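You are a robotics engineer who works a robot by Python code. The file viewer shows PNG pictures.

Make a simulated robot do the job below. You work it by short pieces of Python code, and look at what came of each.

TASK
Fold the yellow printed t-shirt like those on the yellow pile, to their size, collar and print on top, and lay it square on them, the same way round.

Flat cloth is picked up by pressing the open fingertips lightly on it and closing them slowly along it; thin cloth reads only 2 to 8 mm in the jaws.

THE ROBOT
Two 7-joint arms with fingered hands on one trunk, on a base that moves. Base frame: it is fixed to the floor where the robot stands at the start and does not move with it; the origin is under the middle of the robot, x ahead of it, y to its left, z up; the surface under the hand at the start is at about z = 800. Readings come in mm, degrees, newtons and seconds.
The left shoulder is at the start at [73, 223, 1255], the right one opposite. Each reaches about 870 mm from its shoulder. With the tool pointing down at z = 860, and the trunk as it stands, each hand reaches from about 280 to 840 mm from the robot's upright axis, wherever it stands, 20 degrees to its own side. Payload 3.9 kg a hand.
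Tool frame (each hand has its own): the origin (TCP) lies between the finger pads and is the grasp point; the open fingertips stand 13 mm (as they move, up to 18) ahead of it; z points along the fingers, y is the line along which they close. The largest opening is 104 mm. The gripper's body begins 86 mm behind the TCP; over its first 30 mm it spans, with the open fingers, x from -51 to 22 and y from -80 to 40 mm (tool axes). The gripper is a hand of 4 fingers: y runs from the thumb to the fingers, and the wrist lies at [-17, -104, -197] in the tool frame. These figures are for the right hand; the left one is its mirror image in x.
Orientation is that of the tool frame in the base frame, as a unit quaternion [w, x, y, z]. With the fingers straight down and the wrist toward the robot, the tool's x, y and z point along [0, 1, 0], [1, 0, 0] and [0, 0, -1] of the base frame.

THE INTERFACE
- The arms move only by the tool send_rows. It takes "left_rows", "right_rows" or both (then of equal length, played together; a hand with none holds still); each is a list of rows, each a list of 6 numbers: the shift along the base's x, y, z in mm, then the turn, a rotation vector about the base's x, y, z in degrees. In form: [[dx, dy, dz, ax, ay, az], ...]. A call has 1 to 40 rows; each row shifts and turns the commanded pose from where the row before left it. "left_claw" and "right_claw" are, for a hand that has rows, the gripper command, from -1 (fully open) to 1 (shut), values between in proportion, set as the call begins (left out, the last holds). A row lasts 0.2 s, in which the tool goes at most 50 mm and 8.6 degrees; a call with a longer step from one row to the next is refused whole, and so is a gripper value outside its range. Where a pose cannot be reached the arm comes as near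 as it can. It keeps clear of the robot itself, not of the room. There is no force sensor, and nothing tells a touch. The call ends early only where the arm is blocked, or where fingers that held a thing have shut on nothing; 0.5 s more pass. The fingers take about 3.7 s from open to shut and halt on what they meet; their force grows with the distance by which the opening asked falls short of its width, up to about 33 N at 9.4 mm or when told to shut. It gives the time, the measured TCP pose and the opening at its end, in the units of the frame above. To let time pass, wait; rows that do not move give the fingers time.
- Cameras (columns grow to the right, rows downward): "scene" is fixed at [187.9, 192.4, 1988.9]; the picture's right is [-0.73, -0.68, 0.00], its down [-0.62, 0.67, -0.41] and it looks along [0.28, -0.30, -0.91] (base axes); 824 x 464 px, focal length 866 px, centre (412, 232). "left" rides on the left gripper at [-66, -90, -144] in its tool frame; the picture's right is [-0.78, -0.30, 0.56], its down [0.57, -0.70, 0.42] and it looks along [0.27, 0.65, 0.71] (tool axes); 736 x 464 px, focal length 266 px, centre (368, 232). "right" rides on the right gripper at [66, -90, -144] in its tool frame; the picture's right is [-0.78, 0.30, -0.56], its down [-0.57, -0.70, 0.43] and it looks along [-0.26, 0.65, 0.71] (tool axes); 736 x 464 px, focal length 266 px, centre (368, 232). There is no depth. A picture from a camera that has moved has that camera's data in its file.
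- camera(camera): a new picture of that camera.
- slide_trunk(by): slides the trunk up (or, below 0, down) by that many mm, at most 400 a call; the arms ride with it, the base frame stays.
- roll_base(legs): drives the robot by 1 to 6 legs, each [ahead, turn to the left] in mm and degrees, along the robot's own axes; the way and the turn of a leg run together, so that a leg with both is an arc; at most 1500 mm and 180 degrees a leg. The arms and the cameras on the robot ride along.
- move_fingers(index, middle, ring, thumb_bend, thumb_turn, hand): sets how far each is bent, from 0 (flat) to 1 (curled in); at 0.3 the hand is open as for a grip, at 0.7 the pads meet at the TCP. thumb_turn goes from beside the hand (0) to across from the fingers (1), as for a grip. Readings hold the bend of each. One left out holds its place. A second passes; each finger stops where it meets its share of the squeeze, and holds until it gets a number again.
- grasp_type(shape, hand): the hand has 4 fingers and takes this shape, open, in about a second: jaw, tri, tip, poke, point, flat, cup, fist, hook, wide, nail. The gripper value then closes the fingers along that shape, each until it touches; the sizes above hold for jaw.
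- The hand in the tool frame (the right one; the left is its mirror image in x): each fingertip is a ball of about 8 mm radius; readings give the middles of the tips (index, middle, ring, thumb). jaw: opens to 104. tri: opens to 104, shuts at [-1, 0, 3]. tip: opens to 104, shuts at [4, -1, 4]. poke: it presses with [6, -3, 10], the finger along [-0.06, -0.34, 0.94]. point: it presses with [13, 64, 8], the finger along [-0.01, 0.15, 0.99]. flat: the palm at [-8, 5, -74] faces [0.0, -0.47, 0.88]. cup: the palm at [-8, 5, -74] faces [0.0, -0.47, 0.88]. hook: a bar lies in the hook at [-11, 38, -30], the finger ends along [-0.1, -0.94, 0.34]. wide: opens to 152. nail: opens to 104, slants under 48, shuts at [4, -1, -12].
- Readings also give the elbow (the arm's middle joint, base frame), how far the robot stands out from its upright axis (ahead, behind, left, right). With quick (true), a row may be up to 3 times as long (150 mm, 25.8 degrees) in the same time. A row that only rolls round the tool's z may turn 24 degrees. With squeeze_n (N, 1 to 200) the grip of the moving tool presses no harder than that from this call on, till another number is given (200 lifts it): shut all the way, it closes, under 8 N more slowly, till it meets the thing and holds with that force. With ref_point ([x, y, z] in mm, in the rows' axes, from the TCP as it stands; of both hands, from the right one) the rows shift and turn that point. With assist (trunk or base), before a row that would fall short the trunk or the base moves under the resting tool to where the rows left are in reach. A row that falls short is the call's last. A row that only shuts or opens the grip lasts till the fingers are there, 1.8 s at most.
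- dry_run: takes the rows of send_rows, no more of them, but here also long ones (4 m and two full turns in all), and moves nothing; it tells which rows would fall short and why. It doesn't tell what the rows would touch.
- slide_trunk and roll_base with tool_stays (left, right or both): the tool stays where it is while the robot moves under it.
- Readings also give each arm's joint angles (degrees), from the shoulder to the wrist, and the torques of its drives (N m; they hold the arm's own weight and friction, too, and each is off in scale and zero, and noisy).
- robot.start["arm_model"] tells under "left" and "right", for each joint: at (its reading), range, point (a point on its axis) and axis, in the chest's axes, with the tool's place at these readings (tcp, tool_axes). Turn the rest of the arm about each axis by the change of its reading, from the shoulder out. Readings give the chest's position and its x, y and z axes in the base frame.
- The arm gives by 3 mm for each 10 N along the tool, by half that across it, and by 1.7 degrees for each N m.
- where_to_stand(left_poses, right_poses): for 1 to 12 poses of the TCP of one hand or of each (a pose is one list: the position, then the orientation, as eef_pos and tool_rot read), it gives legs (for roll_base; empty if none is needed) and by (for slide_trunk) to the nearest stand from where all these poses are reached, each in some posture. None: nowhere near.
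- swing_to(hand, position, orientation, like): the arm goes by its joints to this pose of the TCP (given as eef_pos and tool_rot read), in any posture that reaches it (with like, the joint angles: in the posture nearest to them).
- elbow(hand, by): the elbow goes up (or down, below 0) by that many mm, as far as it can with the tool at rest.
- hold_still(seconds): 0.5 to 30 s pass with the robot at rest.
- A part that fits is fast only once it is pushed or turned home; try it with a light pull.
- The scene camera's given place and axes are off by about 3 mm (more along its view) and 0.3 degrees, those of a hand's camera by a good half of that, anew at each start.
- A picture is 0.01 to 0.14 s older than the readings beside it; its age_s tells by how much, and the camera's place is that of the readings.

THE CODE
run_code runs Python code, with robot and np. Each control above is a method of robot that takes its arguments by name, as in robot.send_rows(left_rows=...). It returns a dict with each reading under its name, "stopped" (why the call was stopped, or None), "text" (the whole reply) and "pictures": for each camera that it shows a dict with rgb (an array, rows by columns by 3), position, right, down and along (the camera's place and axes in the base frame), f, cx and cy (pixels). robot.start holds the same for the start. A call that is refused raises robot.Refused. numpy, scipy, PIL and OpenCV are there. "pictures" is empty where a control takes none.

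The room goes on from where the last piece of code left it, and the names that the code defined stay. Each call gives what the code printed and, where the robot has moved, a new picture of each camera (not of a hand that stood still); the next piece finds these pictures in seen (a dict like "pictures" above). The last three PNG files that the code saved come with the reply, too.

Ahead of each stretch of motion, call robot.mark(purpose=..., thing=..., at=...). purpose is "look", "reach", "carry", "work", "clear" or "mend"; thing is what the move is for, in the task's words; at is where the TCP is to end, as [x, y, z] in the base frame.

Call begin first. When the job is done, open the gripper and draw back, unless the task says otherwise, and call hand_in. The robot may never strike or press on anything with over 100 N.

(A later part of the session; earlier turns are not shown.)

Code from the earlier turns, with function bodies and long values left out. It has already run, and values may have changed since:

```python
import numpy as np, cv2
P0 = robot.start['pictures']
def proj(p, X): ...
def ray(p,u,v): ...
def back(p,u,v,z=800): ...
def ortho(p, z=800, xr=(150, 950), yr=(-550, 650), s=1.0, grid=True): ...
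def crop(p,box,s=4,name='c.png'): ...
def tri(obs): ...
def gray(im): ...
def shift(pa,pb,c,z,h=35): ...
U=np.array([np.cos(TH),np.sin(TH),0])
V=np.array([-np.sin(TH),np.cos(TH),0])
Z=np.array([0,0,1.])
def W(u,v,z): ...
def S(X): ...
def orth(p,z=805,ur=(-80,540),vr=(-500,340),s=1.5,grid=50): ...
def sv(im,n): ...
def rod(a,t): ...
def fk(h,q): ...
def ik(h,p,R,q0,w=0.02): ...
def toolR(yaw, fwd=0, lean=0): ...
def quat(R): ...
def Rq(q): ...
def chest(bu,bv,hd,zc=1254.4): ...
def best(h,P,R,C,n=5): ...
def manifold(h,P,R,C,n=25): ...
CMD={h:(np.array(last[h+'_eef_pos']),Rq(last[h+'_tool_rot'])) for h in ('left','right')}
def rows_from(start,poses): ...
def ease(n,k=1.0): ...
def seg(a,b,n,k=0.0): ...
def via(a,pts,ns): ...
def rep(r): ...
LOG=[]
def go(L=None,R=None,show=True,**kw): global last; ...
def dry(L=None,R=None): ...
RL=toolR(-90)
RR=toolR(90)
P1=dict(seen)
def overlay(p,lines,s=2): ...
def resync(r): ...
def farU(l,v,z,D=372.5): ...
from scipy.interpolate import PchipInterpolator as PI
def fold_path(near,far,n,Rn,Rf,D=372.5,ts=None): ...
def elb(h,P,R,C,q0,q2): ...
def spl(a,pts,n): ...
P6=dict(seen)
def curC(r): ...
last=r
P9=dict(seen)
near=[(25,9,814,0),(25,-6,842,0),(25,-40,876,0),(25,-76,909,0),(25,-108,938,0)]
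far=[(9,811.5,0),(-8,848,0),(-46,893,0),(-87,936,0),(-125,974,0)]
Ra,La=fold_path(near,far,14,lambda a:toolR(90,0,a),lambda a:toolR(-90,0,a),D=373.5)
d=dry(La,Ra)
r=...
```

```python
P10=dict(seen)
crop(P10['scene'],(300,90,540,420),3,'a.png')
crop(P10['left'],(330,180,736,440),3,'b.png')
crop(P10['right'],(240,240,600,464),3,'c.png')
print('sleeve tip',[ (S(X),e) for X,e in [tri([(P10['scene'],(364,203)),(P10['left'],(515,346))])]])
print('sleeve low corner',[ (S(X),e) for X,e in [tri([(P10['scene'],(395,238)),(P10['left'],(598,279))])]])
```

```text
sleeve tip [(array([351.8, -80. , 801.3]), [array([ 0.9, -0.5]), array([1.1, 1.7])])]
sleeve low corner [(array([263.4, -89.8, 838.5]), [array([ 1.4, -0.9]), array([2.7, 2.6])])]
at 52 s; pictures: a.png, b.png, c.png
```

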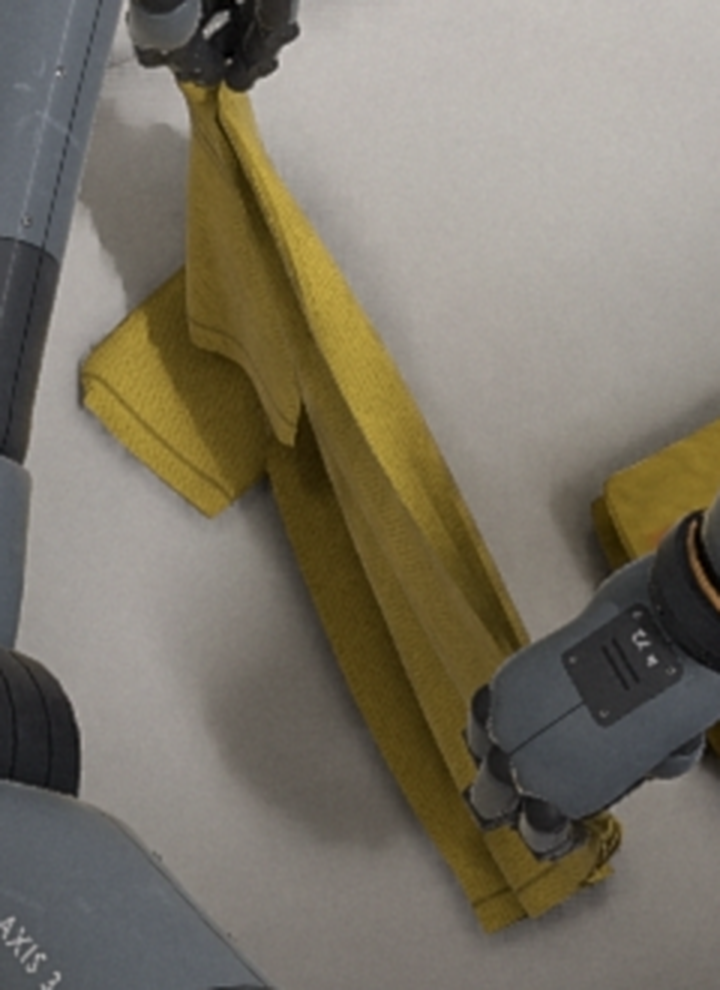

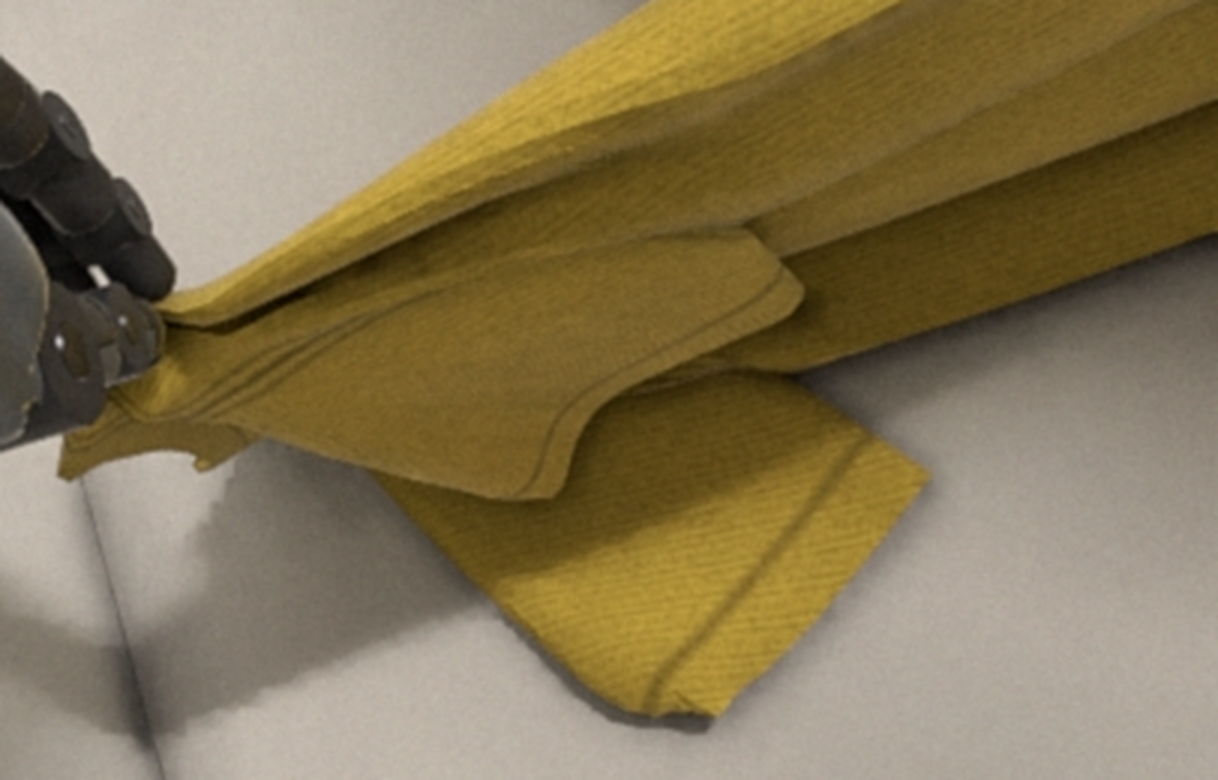

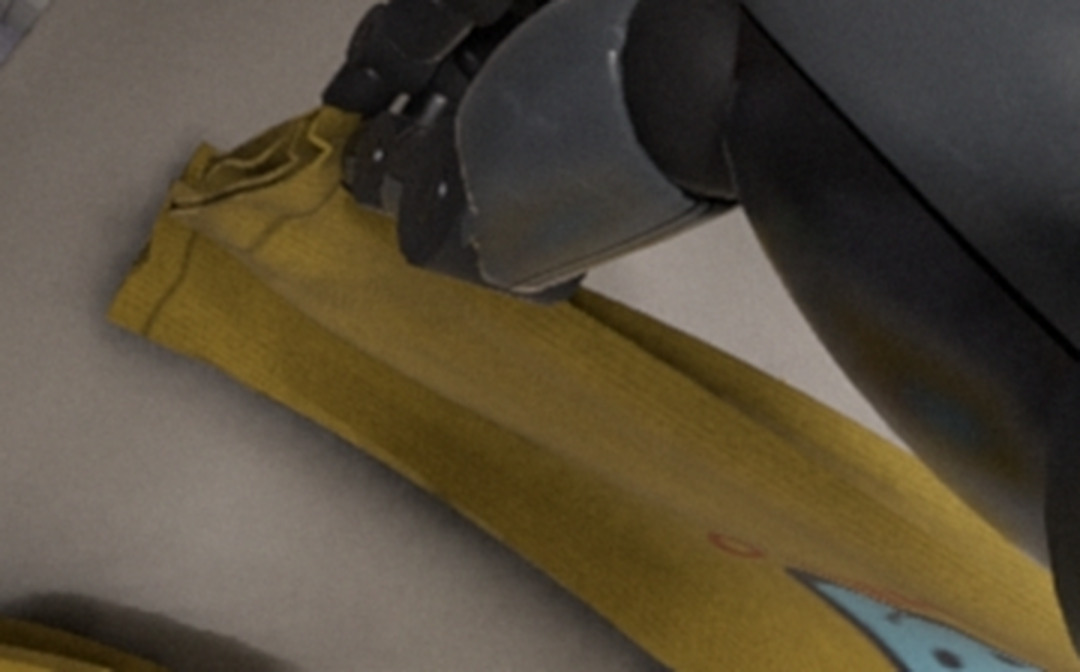

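```python
robot.mark(purpose='work',thing='yellow t-shirt, fold left side under',at=[float(x) for x in W(398,26,825)])
near=[(25,-108,938,0),(25,-70,912,0),(25,-36,868,-3),(25,-4,838,-8),(25,26,825,-12)]
far=[(-125,974,0),(-68,957,0),(-28,905,-2),(3,852,-5),(26,825,-8)]
Ra,La=fold_path(near,far,20,lambda a:toolR(90,0,a),lambda a:toolR(-90,0,a),D=373.5)
d=dry(La,Ra)
if 'every row is in reach' in d['text']: r=go(La,Ra)
```

```text
every row is in reach
left fingertips at the last pose, as now bent (base frame): [[709.0, -104.0, 823.0], [725.0, -110.0, 823.0], [745.0, -111.0, 825.0], [720.0, -95.0, 824.0]]
right fingertips at the last pose, as now bent (base frame): [[362.0, 35.0, 820.0], [379.0, 30.0, 820.0], [395.0, 19.0, 824.0], [366.0, 23.0, 826.0]]
t 56.4 stopped None chest z 1254.0 base [1.1, 1.9, -36.4]
left tcp [398.4  27.2 825.6] err [-0.1  1.2  0.6] w 1.1 elbow [  85.  133. 1128.] tipz [823.4 823.9 825.  823.8]
   q [47.3, 37.5, -21.6, 32.8, 93.0, -77.9, -92.0] tq [24.31, 8.44, 4.05, 3.85, 0.12, 0.13, -0.06] bend [0.7, 0.7, 0.71, 0.7, 1.0]
right tcp [ 24.7  27.  825.2] err [-0.3  1.   0.2] w 1.1 elbow [ -30. -366. 1133.] tipz [819.4 819.8 823.6 825.4]
   q [67.3, 2.6, -95.1, 93.8, 60.9, -51.2, 3.4] tq [8.11, -1.46, 11.55, 2.93, -0.84, 0.67, 0.09] bend [0.7, 0.69, 0.71, 0.7, 1.0]
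at 56 s; pictures: scene, right, left
```

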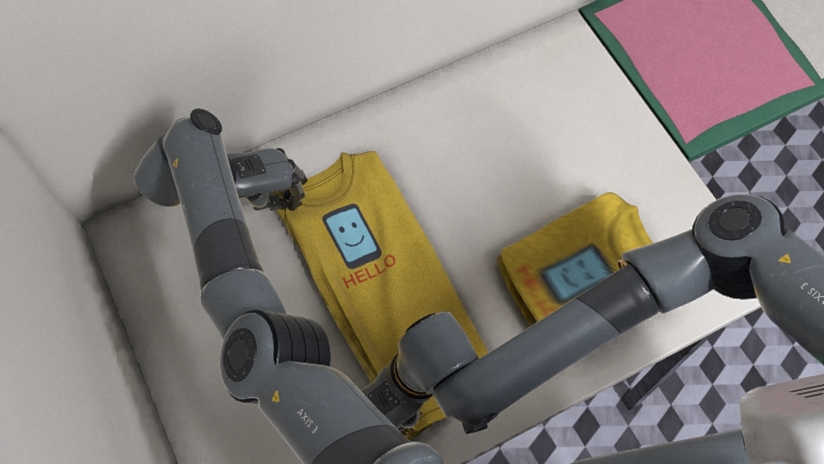

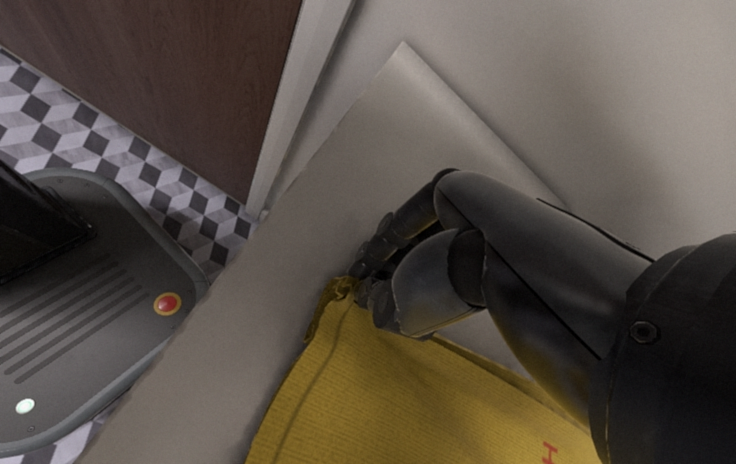

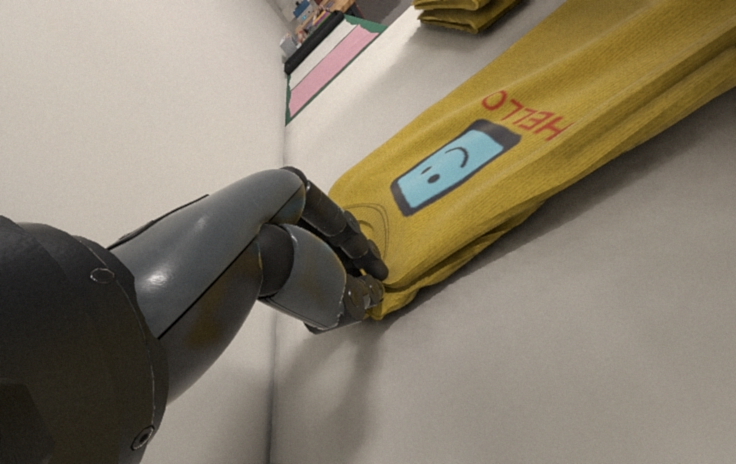

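```python
P11=dict(seen)
sv(orth(P11['scene'],815,(-60,480),(-220,160),2),'a.png')
crop(P11['left'],(320,40,736,350),3,'b.png')
crop(P11['right'],(240,240,620,464),3,'c.png')
```

```text
at 56 s; pictures: a.png, b.png, c.png
```

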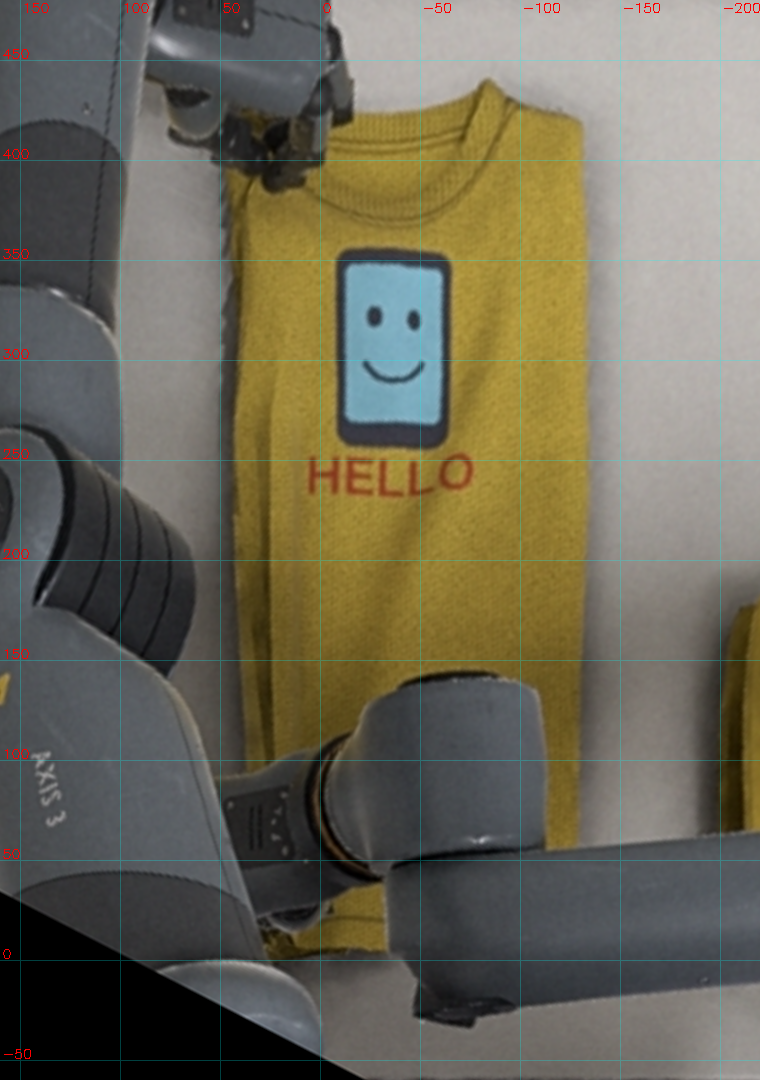

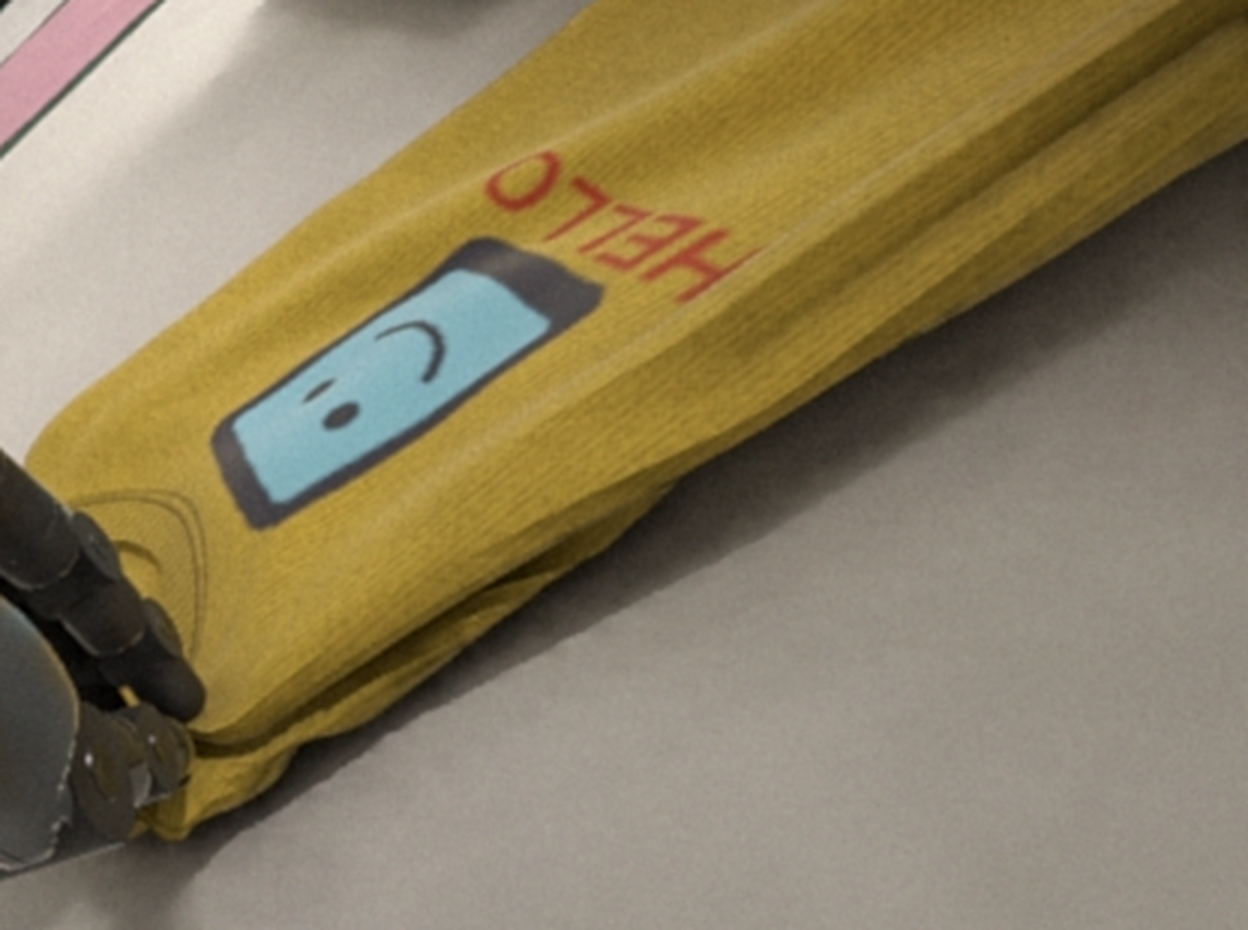

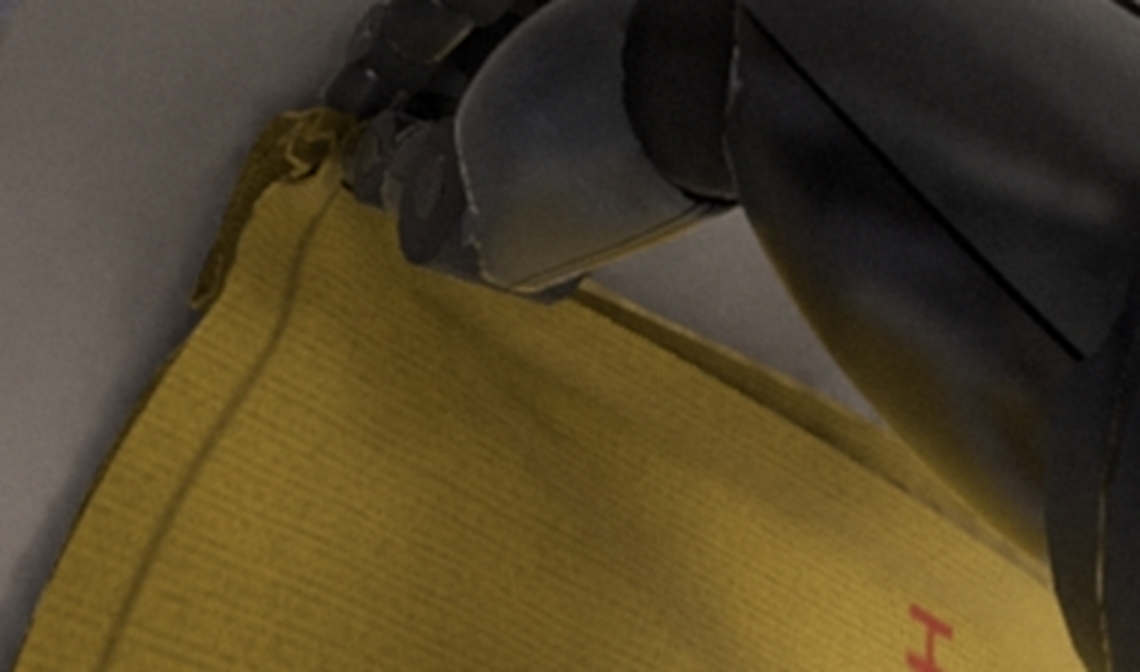

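```python
robot.mark(purpose='clear',thing='yellow t-shirt, let go of left fold',at=[float(x) for x in W(385,38,895)])
RL2=CMD['left'][1]; RR2=CMD['right'][1]
La=via(CMD['left'],[(W(398,31,831),RL2),(W(398,36,856),toolR(-90,0,-4)),(W(385,38,895),toolR(-88,0,0))],[6,2,2])
Ra=via(CMD['right'],[(W(25,31,831),RR2),(W(25,35,856),toolR(90,0,-8)),(W(30,25,895),toolR(88,0,0))],[6,2,2])
r=go(La,Ra,left_claw=0.15,right_claw=0.15)
```

```text
t 59.7 stopped None chest z 1254.5 base [1.1, 1.9, -36.4]
left tcp [384.9  39.3 895.4] err [-0.1  1.3  0.4] w 43.8 elbow [  52.  207. 1129.] tipz [891.5 890.9 895.2 892.5]
   q [37.0, 50.6, -24.2, 66.4, 91.4, -77.0, -68.1] tq [22.71, 8.91, 8.12, 3.0, 0.04, 0.19, -0.07] bend [0.53, 0.53, 0.53, 0.53, 1.0]
right tcp [ 30.3  26.  895.7] err [0.3 1.  0.7] w 44.4 elbow [ -34. -420. 1139.] tipz [892.3 891.8 896.  893.3]
   q [65.6, 13.2, -88.1, 107.1, 58.9, -47.0, 5.1] tq [9.1, -1.17, 12.19, 2.98, -0.91, 0.83, -0.02] bend [0.53, 0.53, 0.53, 0.53, 1.0]
at 60 s; pictures: scene, right, left
```

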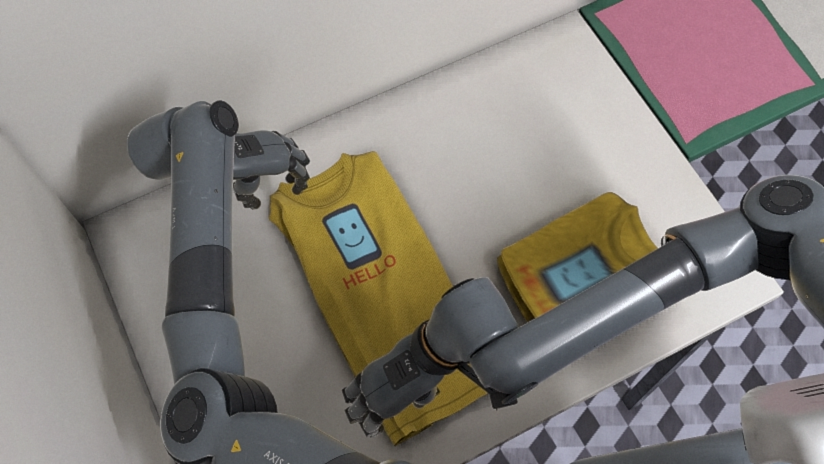

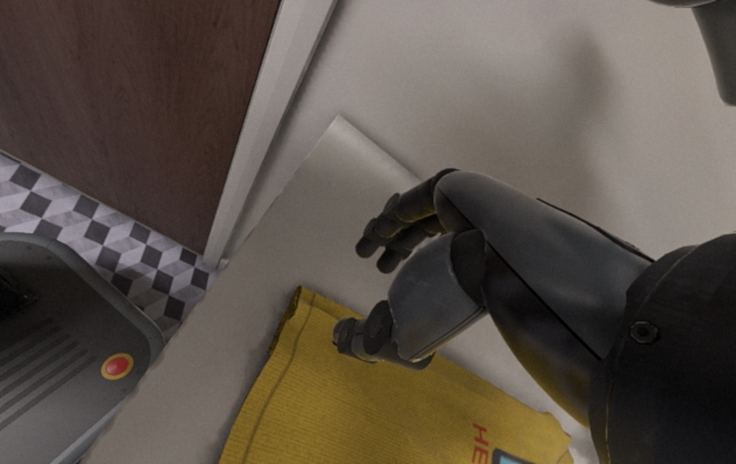

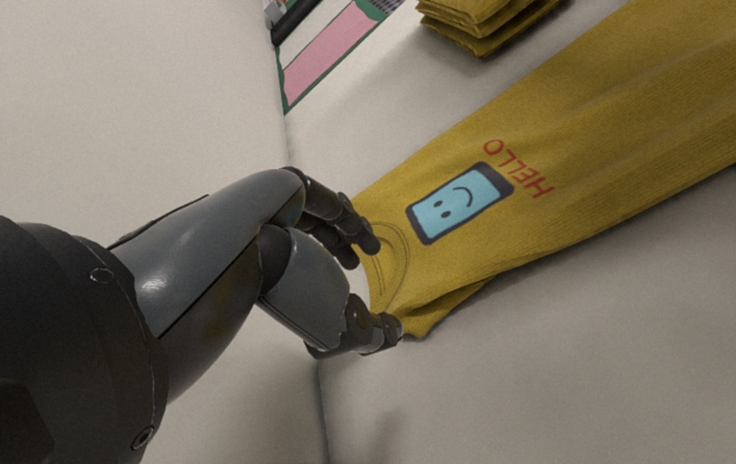

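```python
P12=dict(seen)
sv(orth(P12['scene'],815,(-40,480),(-200,140),2.2),'a.png')
sv(orth(P12['left'],818,(80,480),(-200,140),2.5),'b.png')
sv(orth(P0['scene'],862,(-40,240),(-460,-140),3.5),'c.png')
```

```text
at 60 s; pictures: a.png, b.png, c.png
```

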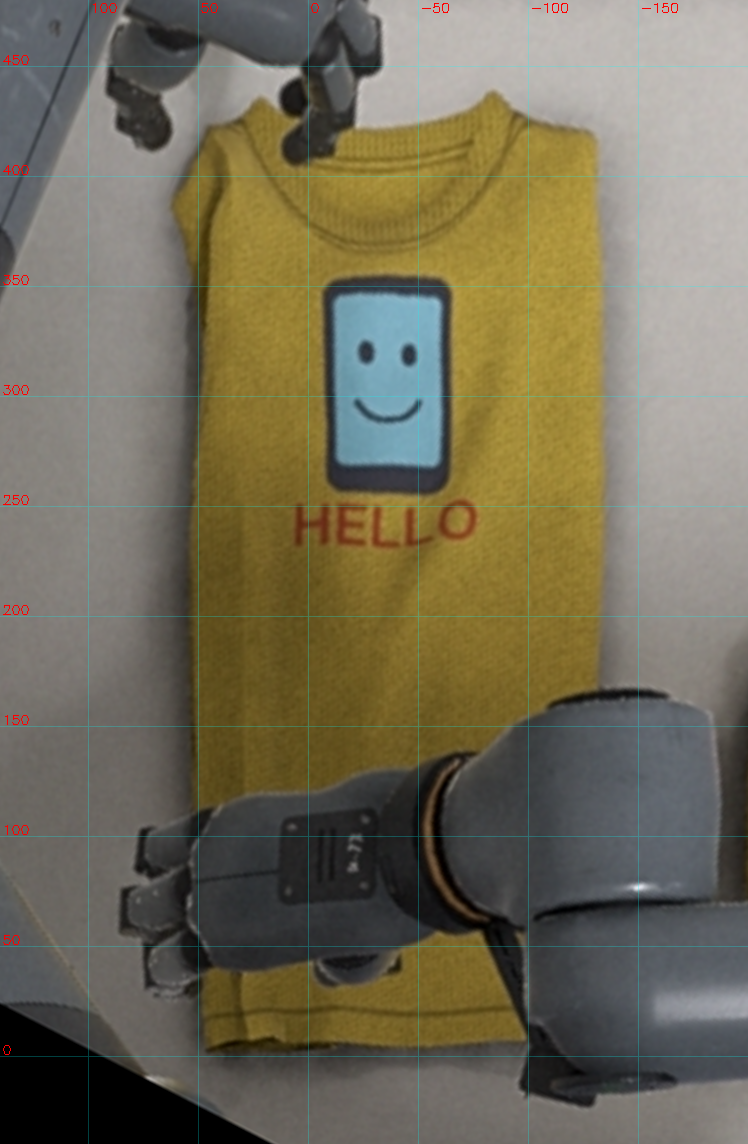

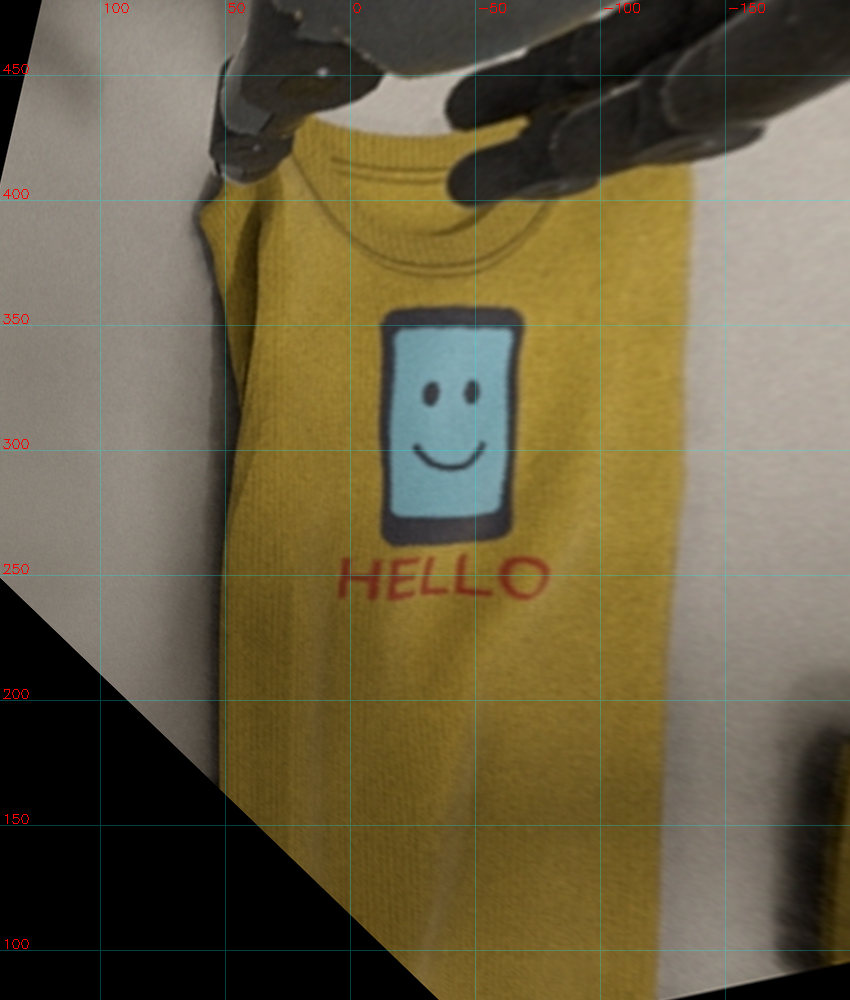

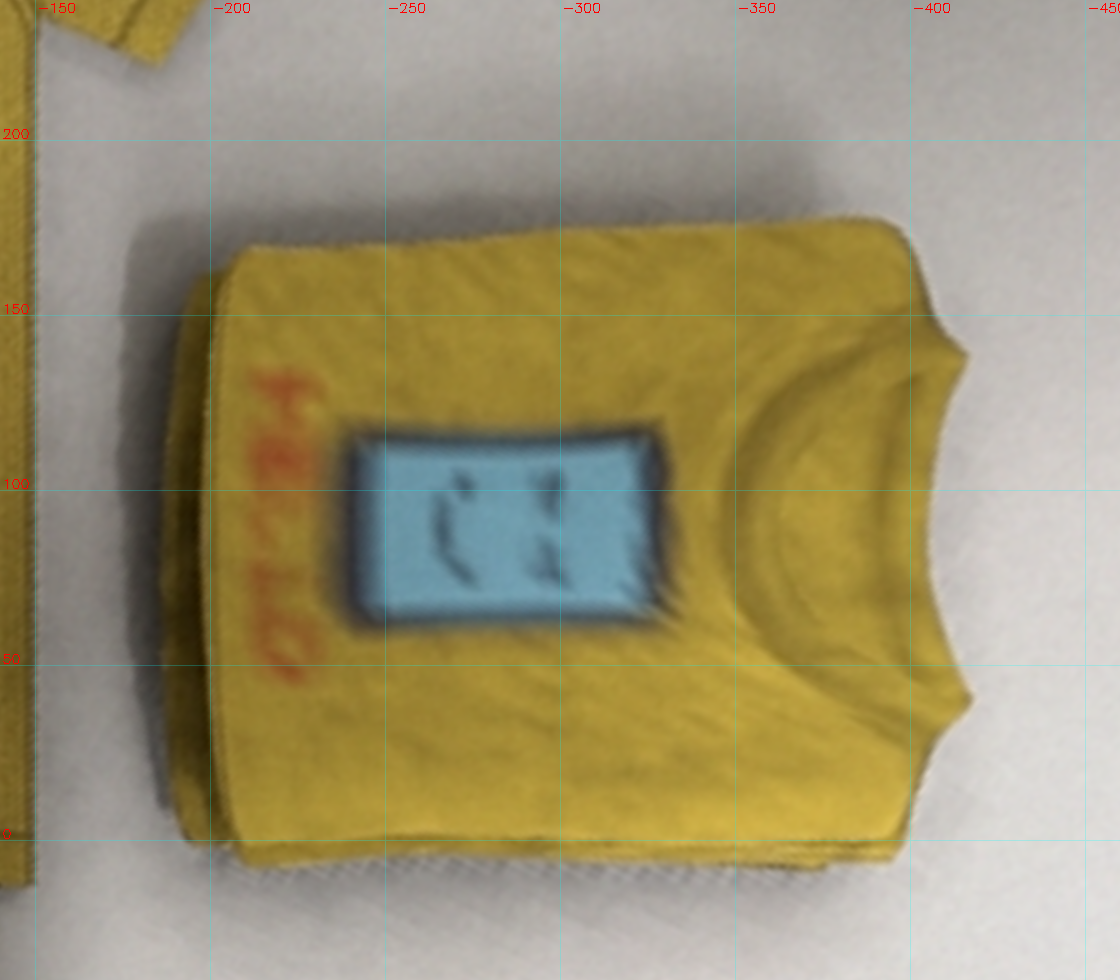

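```python
a=orth(P6['right'],860,(-40,240),(-460,-140),2); b=orth(P6['left'],860,(-40,240),(-460,-140),2)
c=orth(P1['left'],860,(-40,240),(-460,-140),2); d_=orth(P0['scene'],860,(-40,240),(-460,-140),2)
sv(np.vstack([np.hstack([a,b]),np.hstack([c,d_])]),'a.png')
def track(h,q,poses,C):
    c,Rc=C; out=[]
    for P,R in poses:
        q,e=ik(h,Rc.T@(P-c),Rc.T@R,q,0.05)
        pts=fk(h,q)[2]; out.append((e,q.copy(),S(pts@Rc.T+c)))
    return out
def pair(cu,cv,z,psi,half=68,toe=20,tilt=0):
    # psi: direction of the collar side; tilt>0: wrists lean back toward the fold's outer side
    a=np.radians(psi); f=np.cos(a)*U+np.sin(a)*V; l=-np.sin(a)*U+np.cos(a)*V
    T=rod(l,-np.radians(tilt)); c=W(cu,cv,z)
    return (c+half*l,T@toolR(psi-toe)),(c-half*l,T@toolR(psi+toe))
def ppath(keys,ns,**kw):
    keys=np.array(keys,float); ts=np.r_[0,np.cumsum(ns)]
    K=PI(ts,keys)(np.arange(1,ts[-1]+1)); PP=[pair(*k[:4],tilt=k[4],**kw) for k in K]
    return [p[0] for p in PP],[p[1] for p in PP]
keys=[(216,-40,818,0,0),(320,-45,960,0,0),(310,-110,1085,-15,0),(200,-330,1100,-60,0),(92,-445,1090,-90,0),(92,-222,895,-90,15)]
Lp,Rp=ppath(keys,[5,5,7,6,8])
for zc in (1255,1330,1400):
    C=(np.array([0.5,0,zc]),rod(Z,np.radians(-36.4)))
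    for h,pp,q0 in (('left',Lp,[10,15,-10,110,0,-60,0]),('right',Rp,[40,20,-50,80,40,-40,0])):
        o=track(h,np.array(q0,float),pp,C)
        print(zc,h,'maxerr',round(max(x[0] for x in o)),'elbow v max',round(max(x[2][3][1] for x in o)))
        for i in (0,9,16,22,26,30): print('    ',i,round(o[i][0]),np.round(o[i][1]),np.round(o[i][2][3]))
```

```text
1255 left maxerr 0 elbow v max 139
     0 0 [ -9.  13.  -2. 117.  12. -70.   2.] [-181.  139.  972.]
     9 0 [  29.   22.    3.  114.   30. -103.    1.] [  15.  111. 1037.]
     16 0 [  48.    8.  -16.   97.   45. -100.  -15.] [  55.    1. 1083.]
     22 0 [ 61.  -5. -25.  78.  55. -95. -31.] [  45.  -86. 1128.]
     26 0 [ 43.   1. -26.  93.  53. -93. -36.] [  21.  -29. 1060.]
     30 0 [ 11.  14. -16. 109.  63. -87. -61.] [-79. 102. 983.]
1255 right maxerr 44 elbow v max -356
     0 0 [ 36.   2. -58.  79.  11. -62.  34.] [-120. -373. 1027.]
     9 0 [ 55.   3. -40.  90.  19. -93.  39.] [ -49. -384. 1103.]
     16 0 [  57.   53.  -53.  134.   44. -112.   99.] [-133. -591. 1192.]
     22 43 [  78.   76.  -72.  141.   77. -112.  133.] [-188. -626. 1315.]
     26 32 [  88.   58.  -94.  141.   71. -112.  155.] [-105. -579. 1313.]
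     30 28 [  85.   14. -105.  115.   72. -112.  169.] [  -3. -405. 1230.]
1330 left maxerr 0 elbow v max 140
     0 0 [-11.  12.  -4. 106.  11. -57.   1.] [-189.  138. 1047.]
     9 0 [ 20.  21.  -1. 112.  28. -92.  -1.] [ -24.  126. 1088.]
     16 0 [ 40.   9. -20.  96.  43. -91. -18.] [  32.   20. 1128.]
     22 0 [ 54.  -4. -30.  76.  53. -88. -35.] [  32.  -72. 1173.]
     26 0 [ 38.   2. -31.  89.  52. -85. -41.] [   6.  -13. 1116.]
     30 0 [ 10.  16. -20.  99.  64. -78. -69.] [ -82.  113. 1059.]
1330 right maxerr 0 elbow v max -251
     0 0 [ 33.  -2. -60.  65.   7. -50.  34.] [-131. -352. 1094.]
     9 0 [ 47.   2. -43.  88.  13. -85.  38.] [ -76. -380. 1144.]
     16 0 [  18.    3.  -31.  120.  -21. -112.   49.] [-194. -380. 1062.]
     22 0 [  -1.  -11.  -24.  131.  -51. -112.   46.] [-268. -297. 1048.]
     26 0 [ -13.   -8.  -38.  123.  -57. -105.   63.] [-326. -290. 1047.]
     30 0 [ -14.  -14.  -56.   84.  -68. -103.   98.] [-326. -251. 1059.]
1400 left maxerr 0 elbow v max 141
     0 0 [ -9.  12.  -6.  93.  11. -46.   0.] [-182.  132. 1116.]
     9 0 [ 14.  21.  -4. 108.  26. -82.  -3.] [ -53.  134. 1144.]
     16 0 [ 34.  10. -24.  93.  41. -83. -22.] [  13.   33. 1179.]
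     22 0 [ 49.  -4. -34.  71.  52. -81. -40.] [  20.  -64. 1224.]
     26 0 [ 35.   2. -34.  82.  52. -77. -47.] [  -6.   -7. 1175.]
     30 0 [ 11.  16. -24.  87.  67. -70. -78.] [ -77.  109. 1130.]
1400 right maxerr 0 elbow v max -293
     0 0 [ 34.  -9. -61.  45.   5. -36.  36.] [-128. -319. 1169.]
     9 0 [ 41.   1. -46.  83.   9. -76.  38.] [ -98. -375. 1191.]
     16 0 [  13.   13.  -38.  118.  -15. -103.   60.] [-229. -424. 1128.]
     22 0 [  -5.   12.  -31.  130.  -31. -112.   71.] [-322. -398. 1113.]
     26 0 [  -8.   11.  -44.  119.  -40. -107.   83.] [-340. -382. 1112.]
     30 0 [  -4.   -7.  -62.   73.  -51. -105.  112.] [-292. -293. 1116.]
at 60 s; pictures: a.png
```

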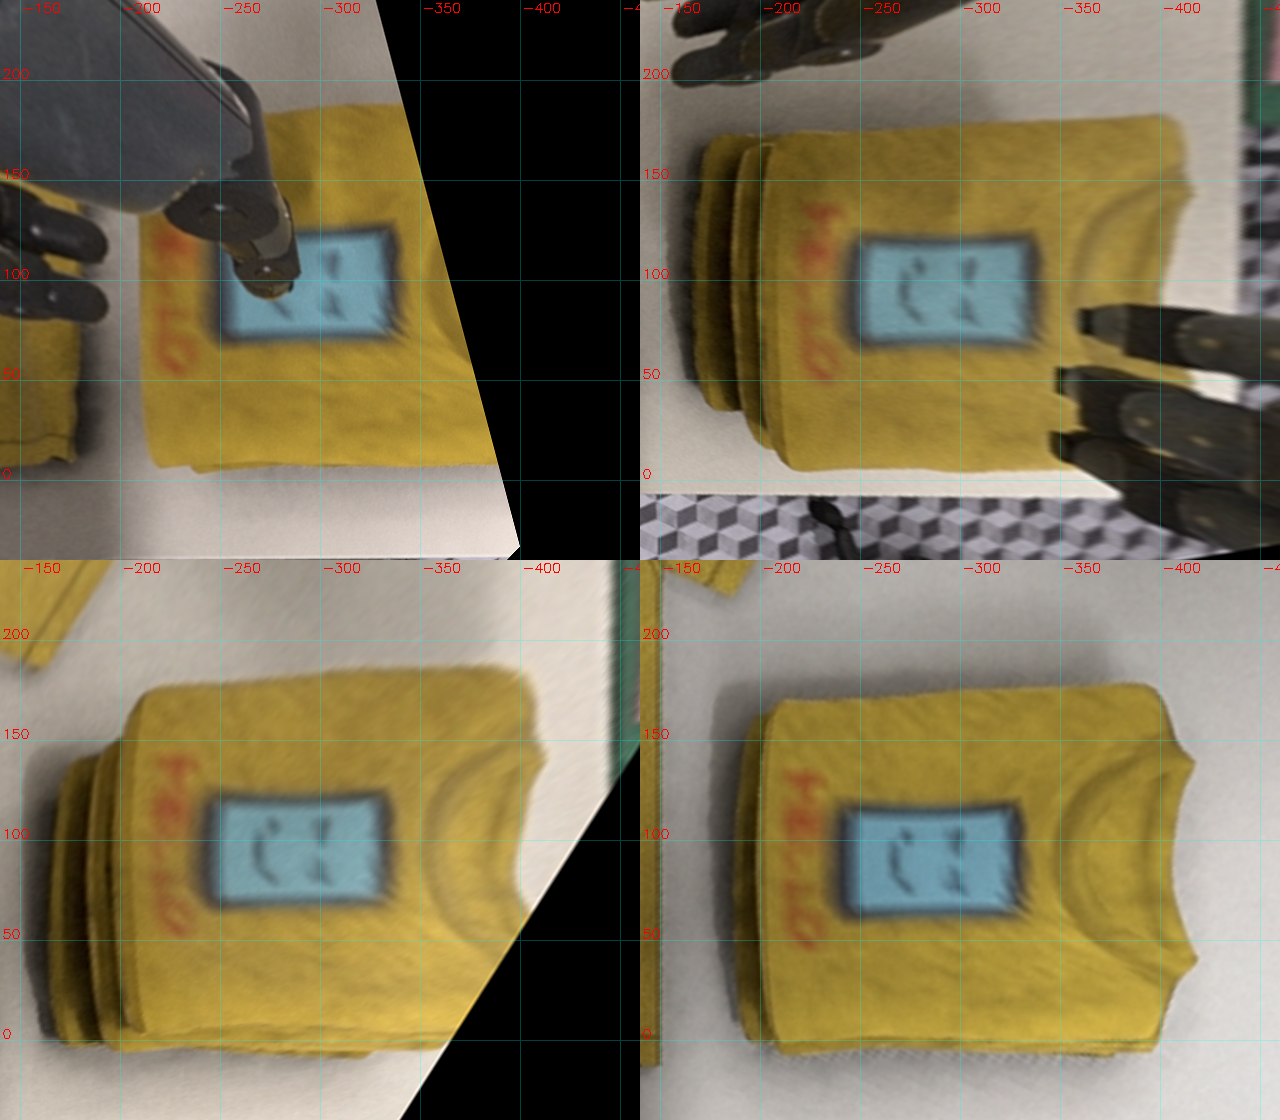

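```python
C2=curC(last)
def pair(cu,cv,z,psi,tilt=0,toeR=20,toeL=20,half=68):
    a=np.radians(psi); l=-np.sin(a)*U+np.cos(a)*V
    T=rod(l,-np.radians(tilt)); c=W(cu,cv,z)
    return (c+half*l,T@toolR(psi-toeL)),(c-half*l,T@toolR(psi+toeR))
def ppath(keys,ns,**kw):
    keys=np.array(keys,float); ts=np.r_[0,np.cumsum(ns)]
    K=PI(ts,keys)(np.arange(1,ts[-1]+1)); PP=[pair(*k,**kw) for k in K]
    return [p[0] for p in PP],[p[1] for p in PP]
hl,hr=pair(216,-40,850,0)
La=spl(CMD['left'],[(W(300,30,885),toolR(-55)),hl],12); Ra=spl(CMD['right'],[(W(105,-85,885),toolR(55)),hr],12)
ql=np.array(last['left_joint angles']); qr=np.array(last['right_joint angles'])
o=track('left',ql,La,C2); print('rows left elbow',[np.round(x[2][3]).tolist() for x in o[::2]],np.round(o[-1][1]))
o=track('right',qr,Ra,C2); print('rows right elbow',[np.round(x[2][3]).tolist() for x in o[::2]],np.round(o[-1][1]))
qb,e=ik('left',C2[1].T@(hl[0]-C2[0]),C2[1].T@hl[1],np.array([-9,13,-2,117,12,-70,2.])); print(qb,e)
for t in np.linspace(0,1,9):
    x,Rr,pts,_=fk('left',ql+(qb-ql)*t); print(round(t,2),np.round(S(C2[0]+C2[1]@x)),np.round(S(C2[0]+C2[1]@pts[3])))
for zc in (1350,1400,1450):
  for toeR in (20,30):
    C=(np.array([0.5,0,zc]),C2[1]); s=''
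    for k in ((94,-440,1090,-90,0),(94,-330,990,-90,0),(94,-225,895,-90,8)):
        P_,R_=pair(*k,toeR=toeR)[1]; m=manifold('right',P_,R_,C,14); m=m[m[:,8]<0] if len(m) else m
        s+=' | '+('none' if not len(m) else f'q2 {m[:,4].min():.0f}..{m[:,4].max():.0f} j6 {m[:,8].min():.0f}..{m[:,8].max():.0f}')
    print(zc,toeR,s)
PP=[pair(*k) for k in ((94,-440,1090,-90,0),(94,-330,990,-90,0),(94,-225,895,-90,8))]
w=robot.where_to_stand(left_poses=[[float(x) for x in np.r_[p[0][0],quat(p[0][1])]] for p in PP],right_poses=[[float(x) for x in np.r_[p[1][0],quat(p[1][1])]] for p in PP]); print(w['text'])
```

```text
rows left elbow [[33.0, 227.0, 1121.0], [-5.0, 260.0, 1113.0], [-40.0, 282.0, 1108.0], [-75.0, 293.0, 1096.0], [-113.0, 291.0, 1075.0], [-151.0, 277.0, 1050.0]] [-15.  42. -16. 124.  17. -59.  29.]
rows right elbow [[-45.0, -443.0, 1134.0], [-65.0, -477.0, 1125.0], [-82.0, -494.0, 1114.0], [-94.0, -497.0, 1101.0], [-96.0, -484.0, 1088.0], [-91.0, -458.0, 1078.0]] [ 49.  15. -77.  90.  20. -59.  56.]
[-14.9  11.9  -3.3 122.5  10.5 -70.    2.1] 0.0012352281079163515
0.0 [385.  38. 896.] [  52.  207. 1129.]
0.12 [355.  17. 857.] [  32.  201. 1095.]
0.25 [326.  -3. 829.] [   7.  196. 1065.]
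0.38 [300. -19. 812.] [ -23.  189. 1037.]
0.5 [277. -29. 804.] [ -56.  183. 1014.]
0.62 [259. -31. 805.] [-93. 175. 996.]
0.75 [244. -23. 814.] [-132.  165.  983.]
0.88 [230.  -4. 829.] [-172.  155.  976.]
1.0 [216.  28. 850.] [-212.  142.  974.]
1350 20  | q2 -20..-6 j6 -112..-102 | q2 -20..47 j6 -112..-48 | q2 -20..-1 j6 -112..-90
1350 30  | q2 -20..4 j6 -112..-98 | q2 -20..13 j6 -109..-82 | q2 -13..4 j6 -109..-89
1400 20  | q2 -20..11 j6 -112..-93 | q2 -20..43 j6 -112..-82 | q2 -20..5 j6 -112..-85
1400 30  | q2 -20..46 j6 -112..-88 | q2 -17..38 j6 -111..-58 | q2 -20..15 j6 -112..-75
1450 20  | q2 -20..66 j6 -112..-84 | q2 -20..34 j6 -110..-65 | q2 -20..4 j6 -105..-81
1450 30  | q2 -20..63 j6 -104..-79 | q2 -20..31 j6 -103..-67 | q2 -20..5 j6 -98..-72
legs: [[0.0, -45.0], [106.1, 0.0], [0.0, 45.0]]
by: -100.0
at 60 s; pictures: scene
```

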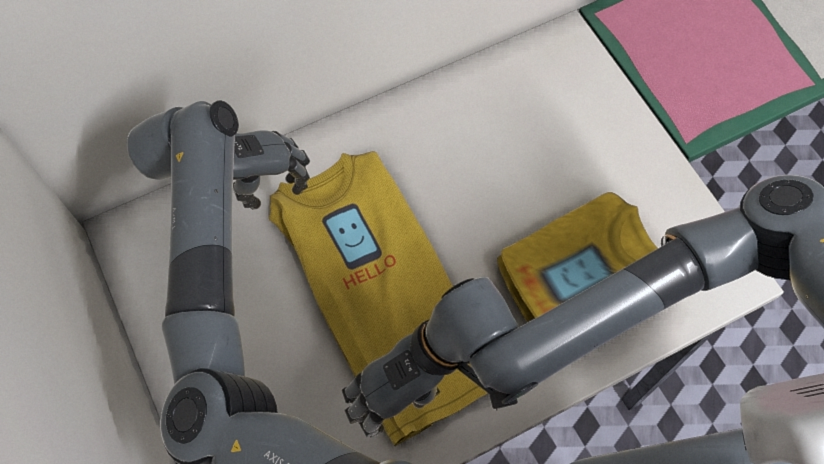

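```python
def wts(PP,hands=('left','right')):
    a={}
    if 'left' in hands: a['left_poses']=[[float(x) for x in np.r_[p[0][0],quat(p[0][1])]] for p in PP]
    if 'right' in hands: a['right_poses']=[[float(x) for x in np.r_[p[1][0],quat(p[1][1])]] for p in PP]
    return robot.where_to_stand(**a)['text'].replace('\n',' ')
for toeR in (25,35,45,55):
    ks=((94,-440,1090,-90,0),(94,-330,990,-90,0),(94,-225,895,-90,5))
    PP=[pair(*k,toeR=toeR,toeL=10) for k in ks]
    print(toeR,'all:',wts(PP),'| each right:',[wts([p],('right',)) for p in PP])
print('left',wts(PP,('left',)))
```

```text
25 all: legs: [[0.0, -15.0]] by: 100.0 | each right: ['legs: [] by: -100.0', 'legs: [] by: -100.0', 'legs: [] by: 100.0']
35 all: legs: [[0.0, -15.0]] by: 0.0 | each right: ['legs: [] by: -100.0', 'legs: [] by: 0.0', 'legs: [] by: 0.0']
45 all: legs: [[0.0, -15.0]] by: 0.0 | each right: ['legs: [] by: 100.0', 'legs: [] by: 0.0', 'legs: [] by: 0.0']
55 all: legs: [[0.0, -15.0]] by: 0.0 | each right: ['legs: [] by: -100.0', 'legs: [] by: 0.0', 'legs: [] by: 0.0']
left legs: [[0.0, -90.0], [75.0, 0.0], [0.0, 90.0]] by: 0.0
at 60 s; pictures: scene
```

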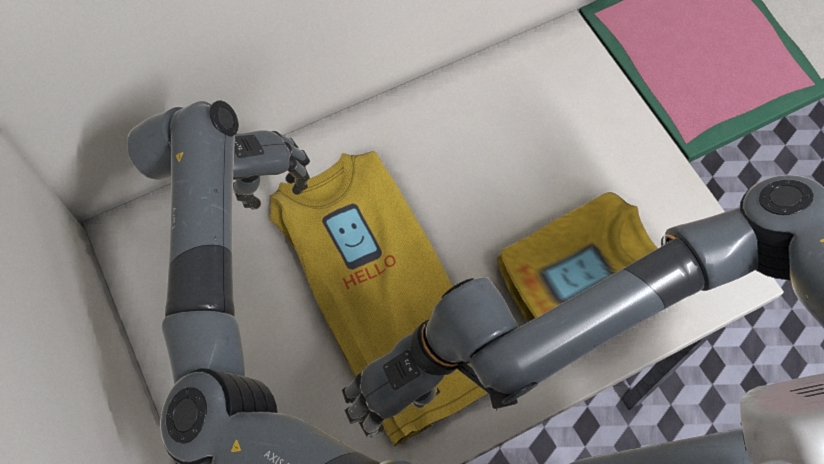

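```python
# how well does a least-motion model predict the elbow?
for a,b in zip(LOG[-8:-1],LOG[-7:]):
    pa=(np.array(a['left_eef_pos']),Rq(a['left_tool_rot'])); pb=(np.array(b['left_eef_pos']),Rq(b['left_tool_rot']))
    o=track('left',np.array(a['left_joint angles']),seg(pa,pb,8),curC(b)); print(np.round(o[-1][2][3]),np.round(S(b['left_elbow'])))
m=manifold('left',CMD['left'][0],CMD['left'][1],C2,25); m=m[(m[:,8]<0)]; print(np.round(m[:8]))
for row in m[:8:2]:
    o=track('left',row[3:],La,C2); print(np.round(row[:3]),[np.round(x[2][3]).tolist() for x in o[1::2]])
def xf(p,turn,dz):
    Rz=rod(Z,np.radians(turn)); c=np.array([0.5,0,0]); return (c+Rz@(p[0]-c)+dz*Z,Rz@p[1])
def test(turn,dz,toeR0,toeR1,toeL=15,tilt=5):
    A=[pair(216,-40,850,0,toeR=toeR0,toeL=toeL),pair(216,-40,818,0,toeR=toeR0,toeL=toeL),pair(345,-40,960,0,toeR=toeR0,toeL=toeL)]
    B=[pair(230,-330,1100,-55,toeR=(toeR0+toeR1)/2,toeL=toeL),pair(94,-440,1095,-90,toeR=toeR1,toeL=toeL),pair(94,-330,990,-90,toeR=toeR1,toeL=toeL),pair(94,-225,895,-90,tilt,toeR=toeR1,toeL=toeL)]
    B=[tuple(xf(p,-turn,-dz) for p in pp) for pp in B]
    L=[La[5]]+[p[0] for p in A+B]; R=[Ra[5]]+[p[1] for p in A+B]
    r=robot.dry_run(left_rows=rows_from(CMD['left'],L),right_rows=rows_from(CMD['right'],R))
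    print(turn,dz,toeR0,toeR1,[t for t in r['text'].split('\n') if 'fingertips' not in t])
for turn in (0,-15):
    for dz in (70,140,200):
        for t1 in (30,45): test(turn,dz,25,t1)
```

```text
[  79.  139. 1122.] [  80.  138. 1123.]
[  80.  136. 1122.] [  80.  135. 1122.]
[  78.  136. 1121.] [  80.  134. 1121.]
[  79.  133. 1120.] [  80.  131. 1120.]
[  94.  130. 1146.] [  95.  132. 1148.]
[  84.  135. 1128.] [  85.  133. 1128.]
[  50.  204. 1123.] [  52.  207. 1129.]
[[  50.   97. 1069.   38.   21.   19.   62.   46. -100.  -78.]
 [  52.   86. 1069.   40.   19.   23.   62.   41. -101.  -80.]
 [  47.  130. 1073.   35.   29.    8.   64.   58.  -95.  -74.]
 [  46.  142. 1076.   35.   31.    4.   64.   63.  -93.  -73.]
 [  46.  144. 1077.   35.   32.    4.   64.   63.  -93.  -72.]
 [  46.  146. 1078.   35.   32.    3.   64.   64.  -93.  -72.]
 [  62.   47. 1081.   46.   12.   38.   59.   24. -105.  -88.]
 [  46.  153. 1081.   34.   34.    0.   65.   67.  -91.  -71.]]
[  50.   97. 1069.] [[8.0, 89.0, 1028.0], [-34.0, 75.0, 1000.0], [-75.0, 57.0, 982.0], [-118.0, 34.0, 973.0], [-161.0, 8.0, 972.0], [-204.0, -16.0, 979.0]]
[  47.  130. 1073.] [[2.0, 136.0, 1033.0], [-41.0, 132.0, 1004.0], [-83.0, 123.0, 984.0], [-127.0, 106.0, 971.0], [-171.0, 85.0, 964.0], [-214.0, 57.0, 966.0]]
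[  46.  144. 1077.] [[1.0, 155.0, 1039.0], [-42.0, 156.0, 1011.0], [-84.0, 150.0, 990.0], [-128.0, 137.0, 976.0], [-172.0, 117.0, 967.0], [-215.0, 91.0, 967.0]]
[  62.   47. 1081.] [[24.0, 21.0, 1045.0], [-13.0, -5.0, 1024.0], [-50.0, -32.0, 1012.0], [-93.0, -47.0, 1002.0], [-151.0, -29.0, 983.0], [-204.0, -16.0, 979.0]]
0 70 25 30 ['right hand would fall short: row 6, 7 (row 6: joint 4, 6 at its end (1 is at the shoulder); short by 42.0 mm and 8.0 degrees; another posture of the arm reaches the last pose; with assist the robot looks for a place from which the rows are in reach)']
0 70 25 45 ['every row is in reach']
0 140 25 30 ['every row is in reach']
0 140 25 45 ['every row is in reach']
0 200 25 30 ['every row is in reach']
0 200 25 45 ['every row is in reach']
-15 70 25 30 ['every row is in reach']
-15 70 25 45 ['every row is in reach']
-15 140 25 30 ['every row is in reach']
-15 140 25 45 ['every row is in reach']
-15 200 25 30 ['every row is in reach']
-15 200 25 45 ['every row is in reach']
at 60 s; pictures: scene
```

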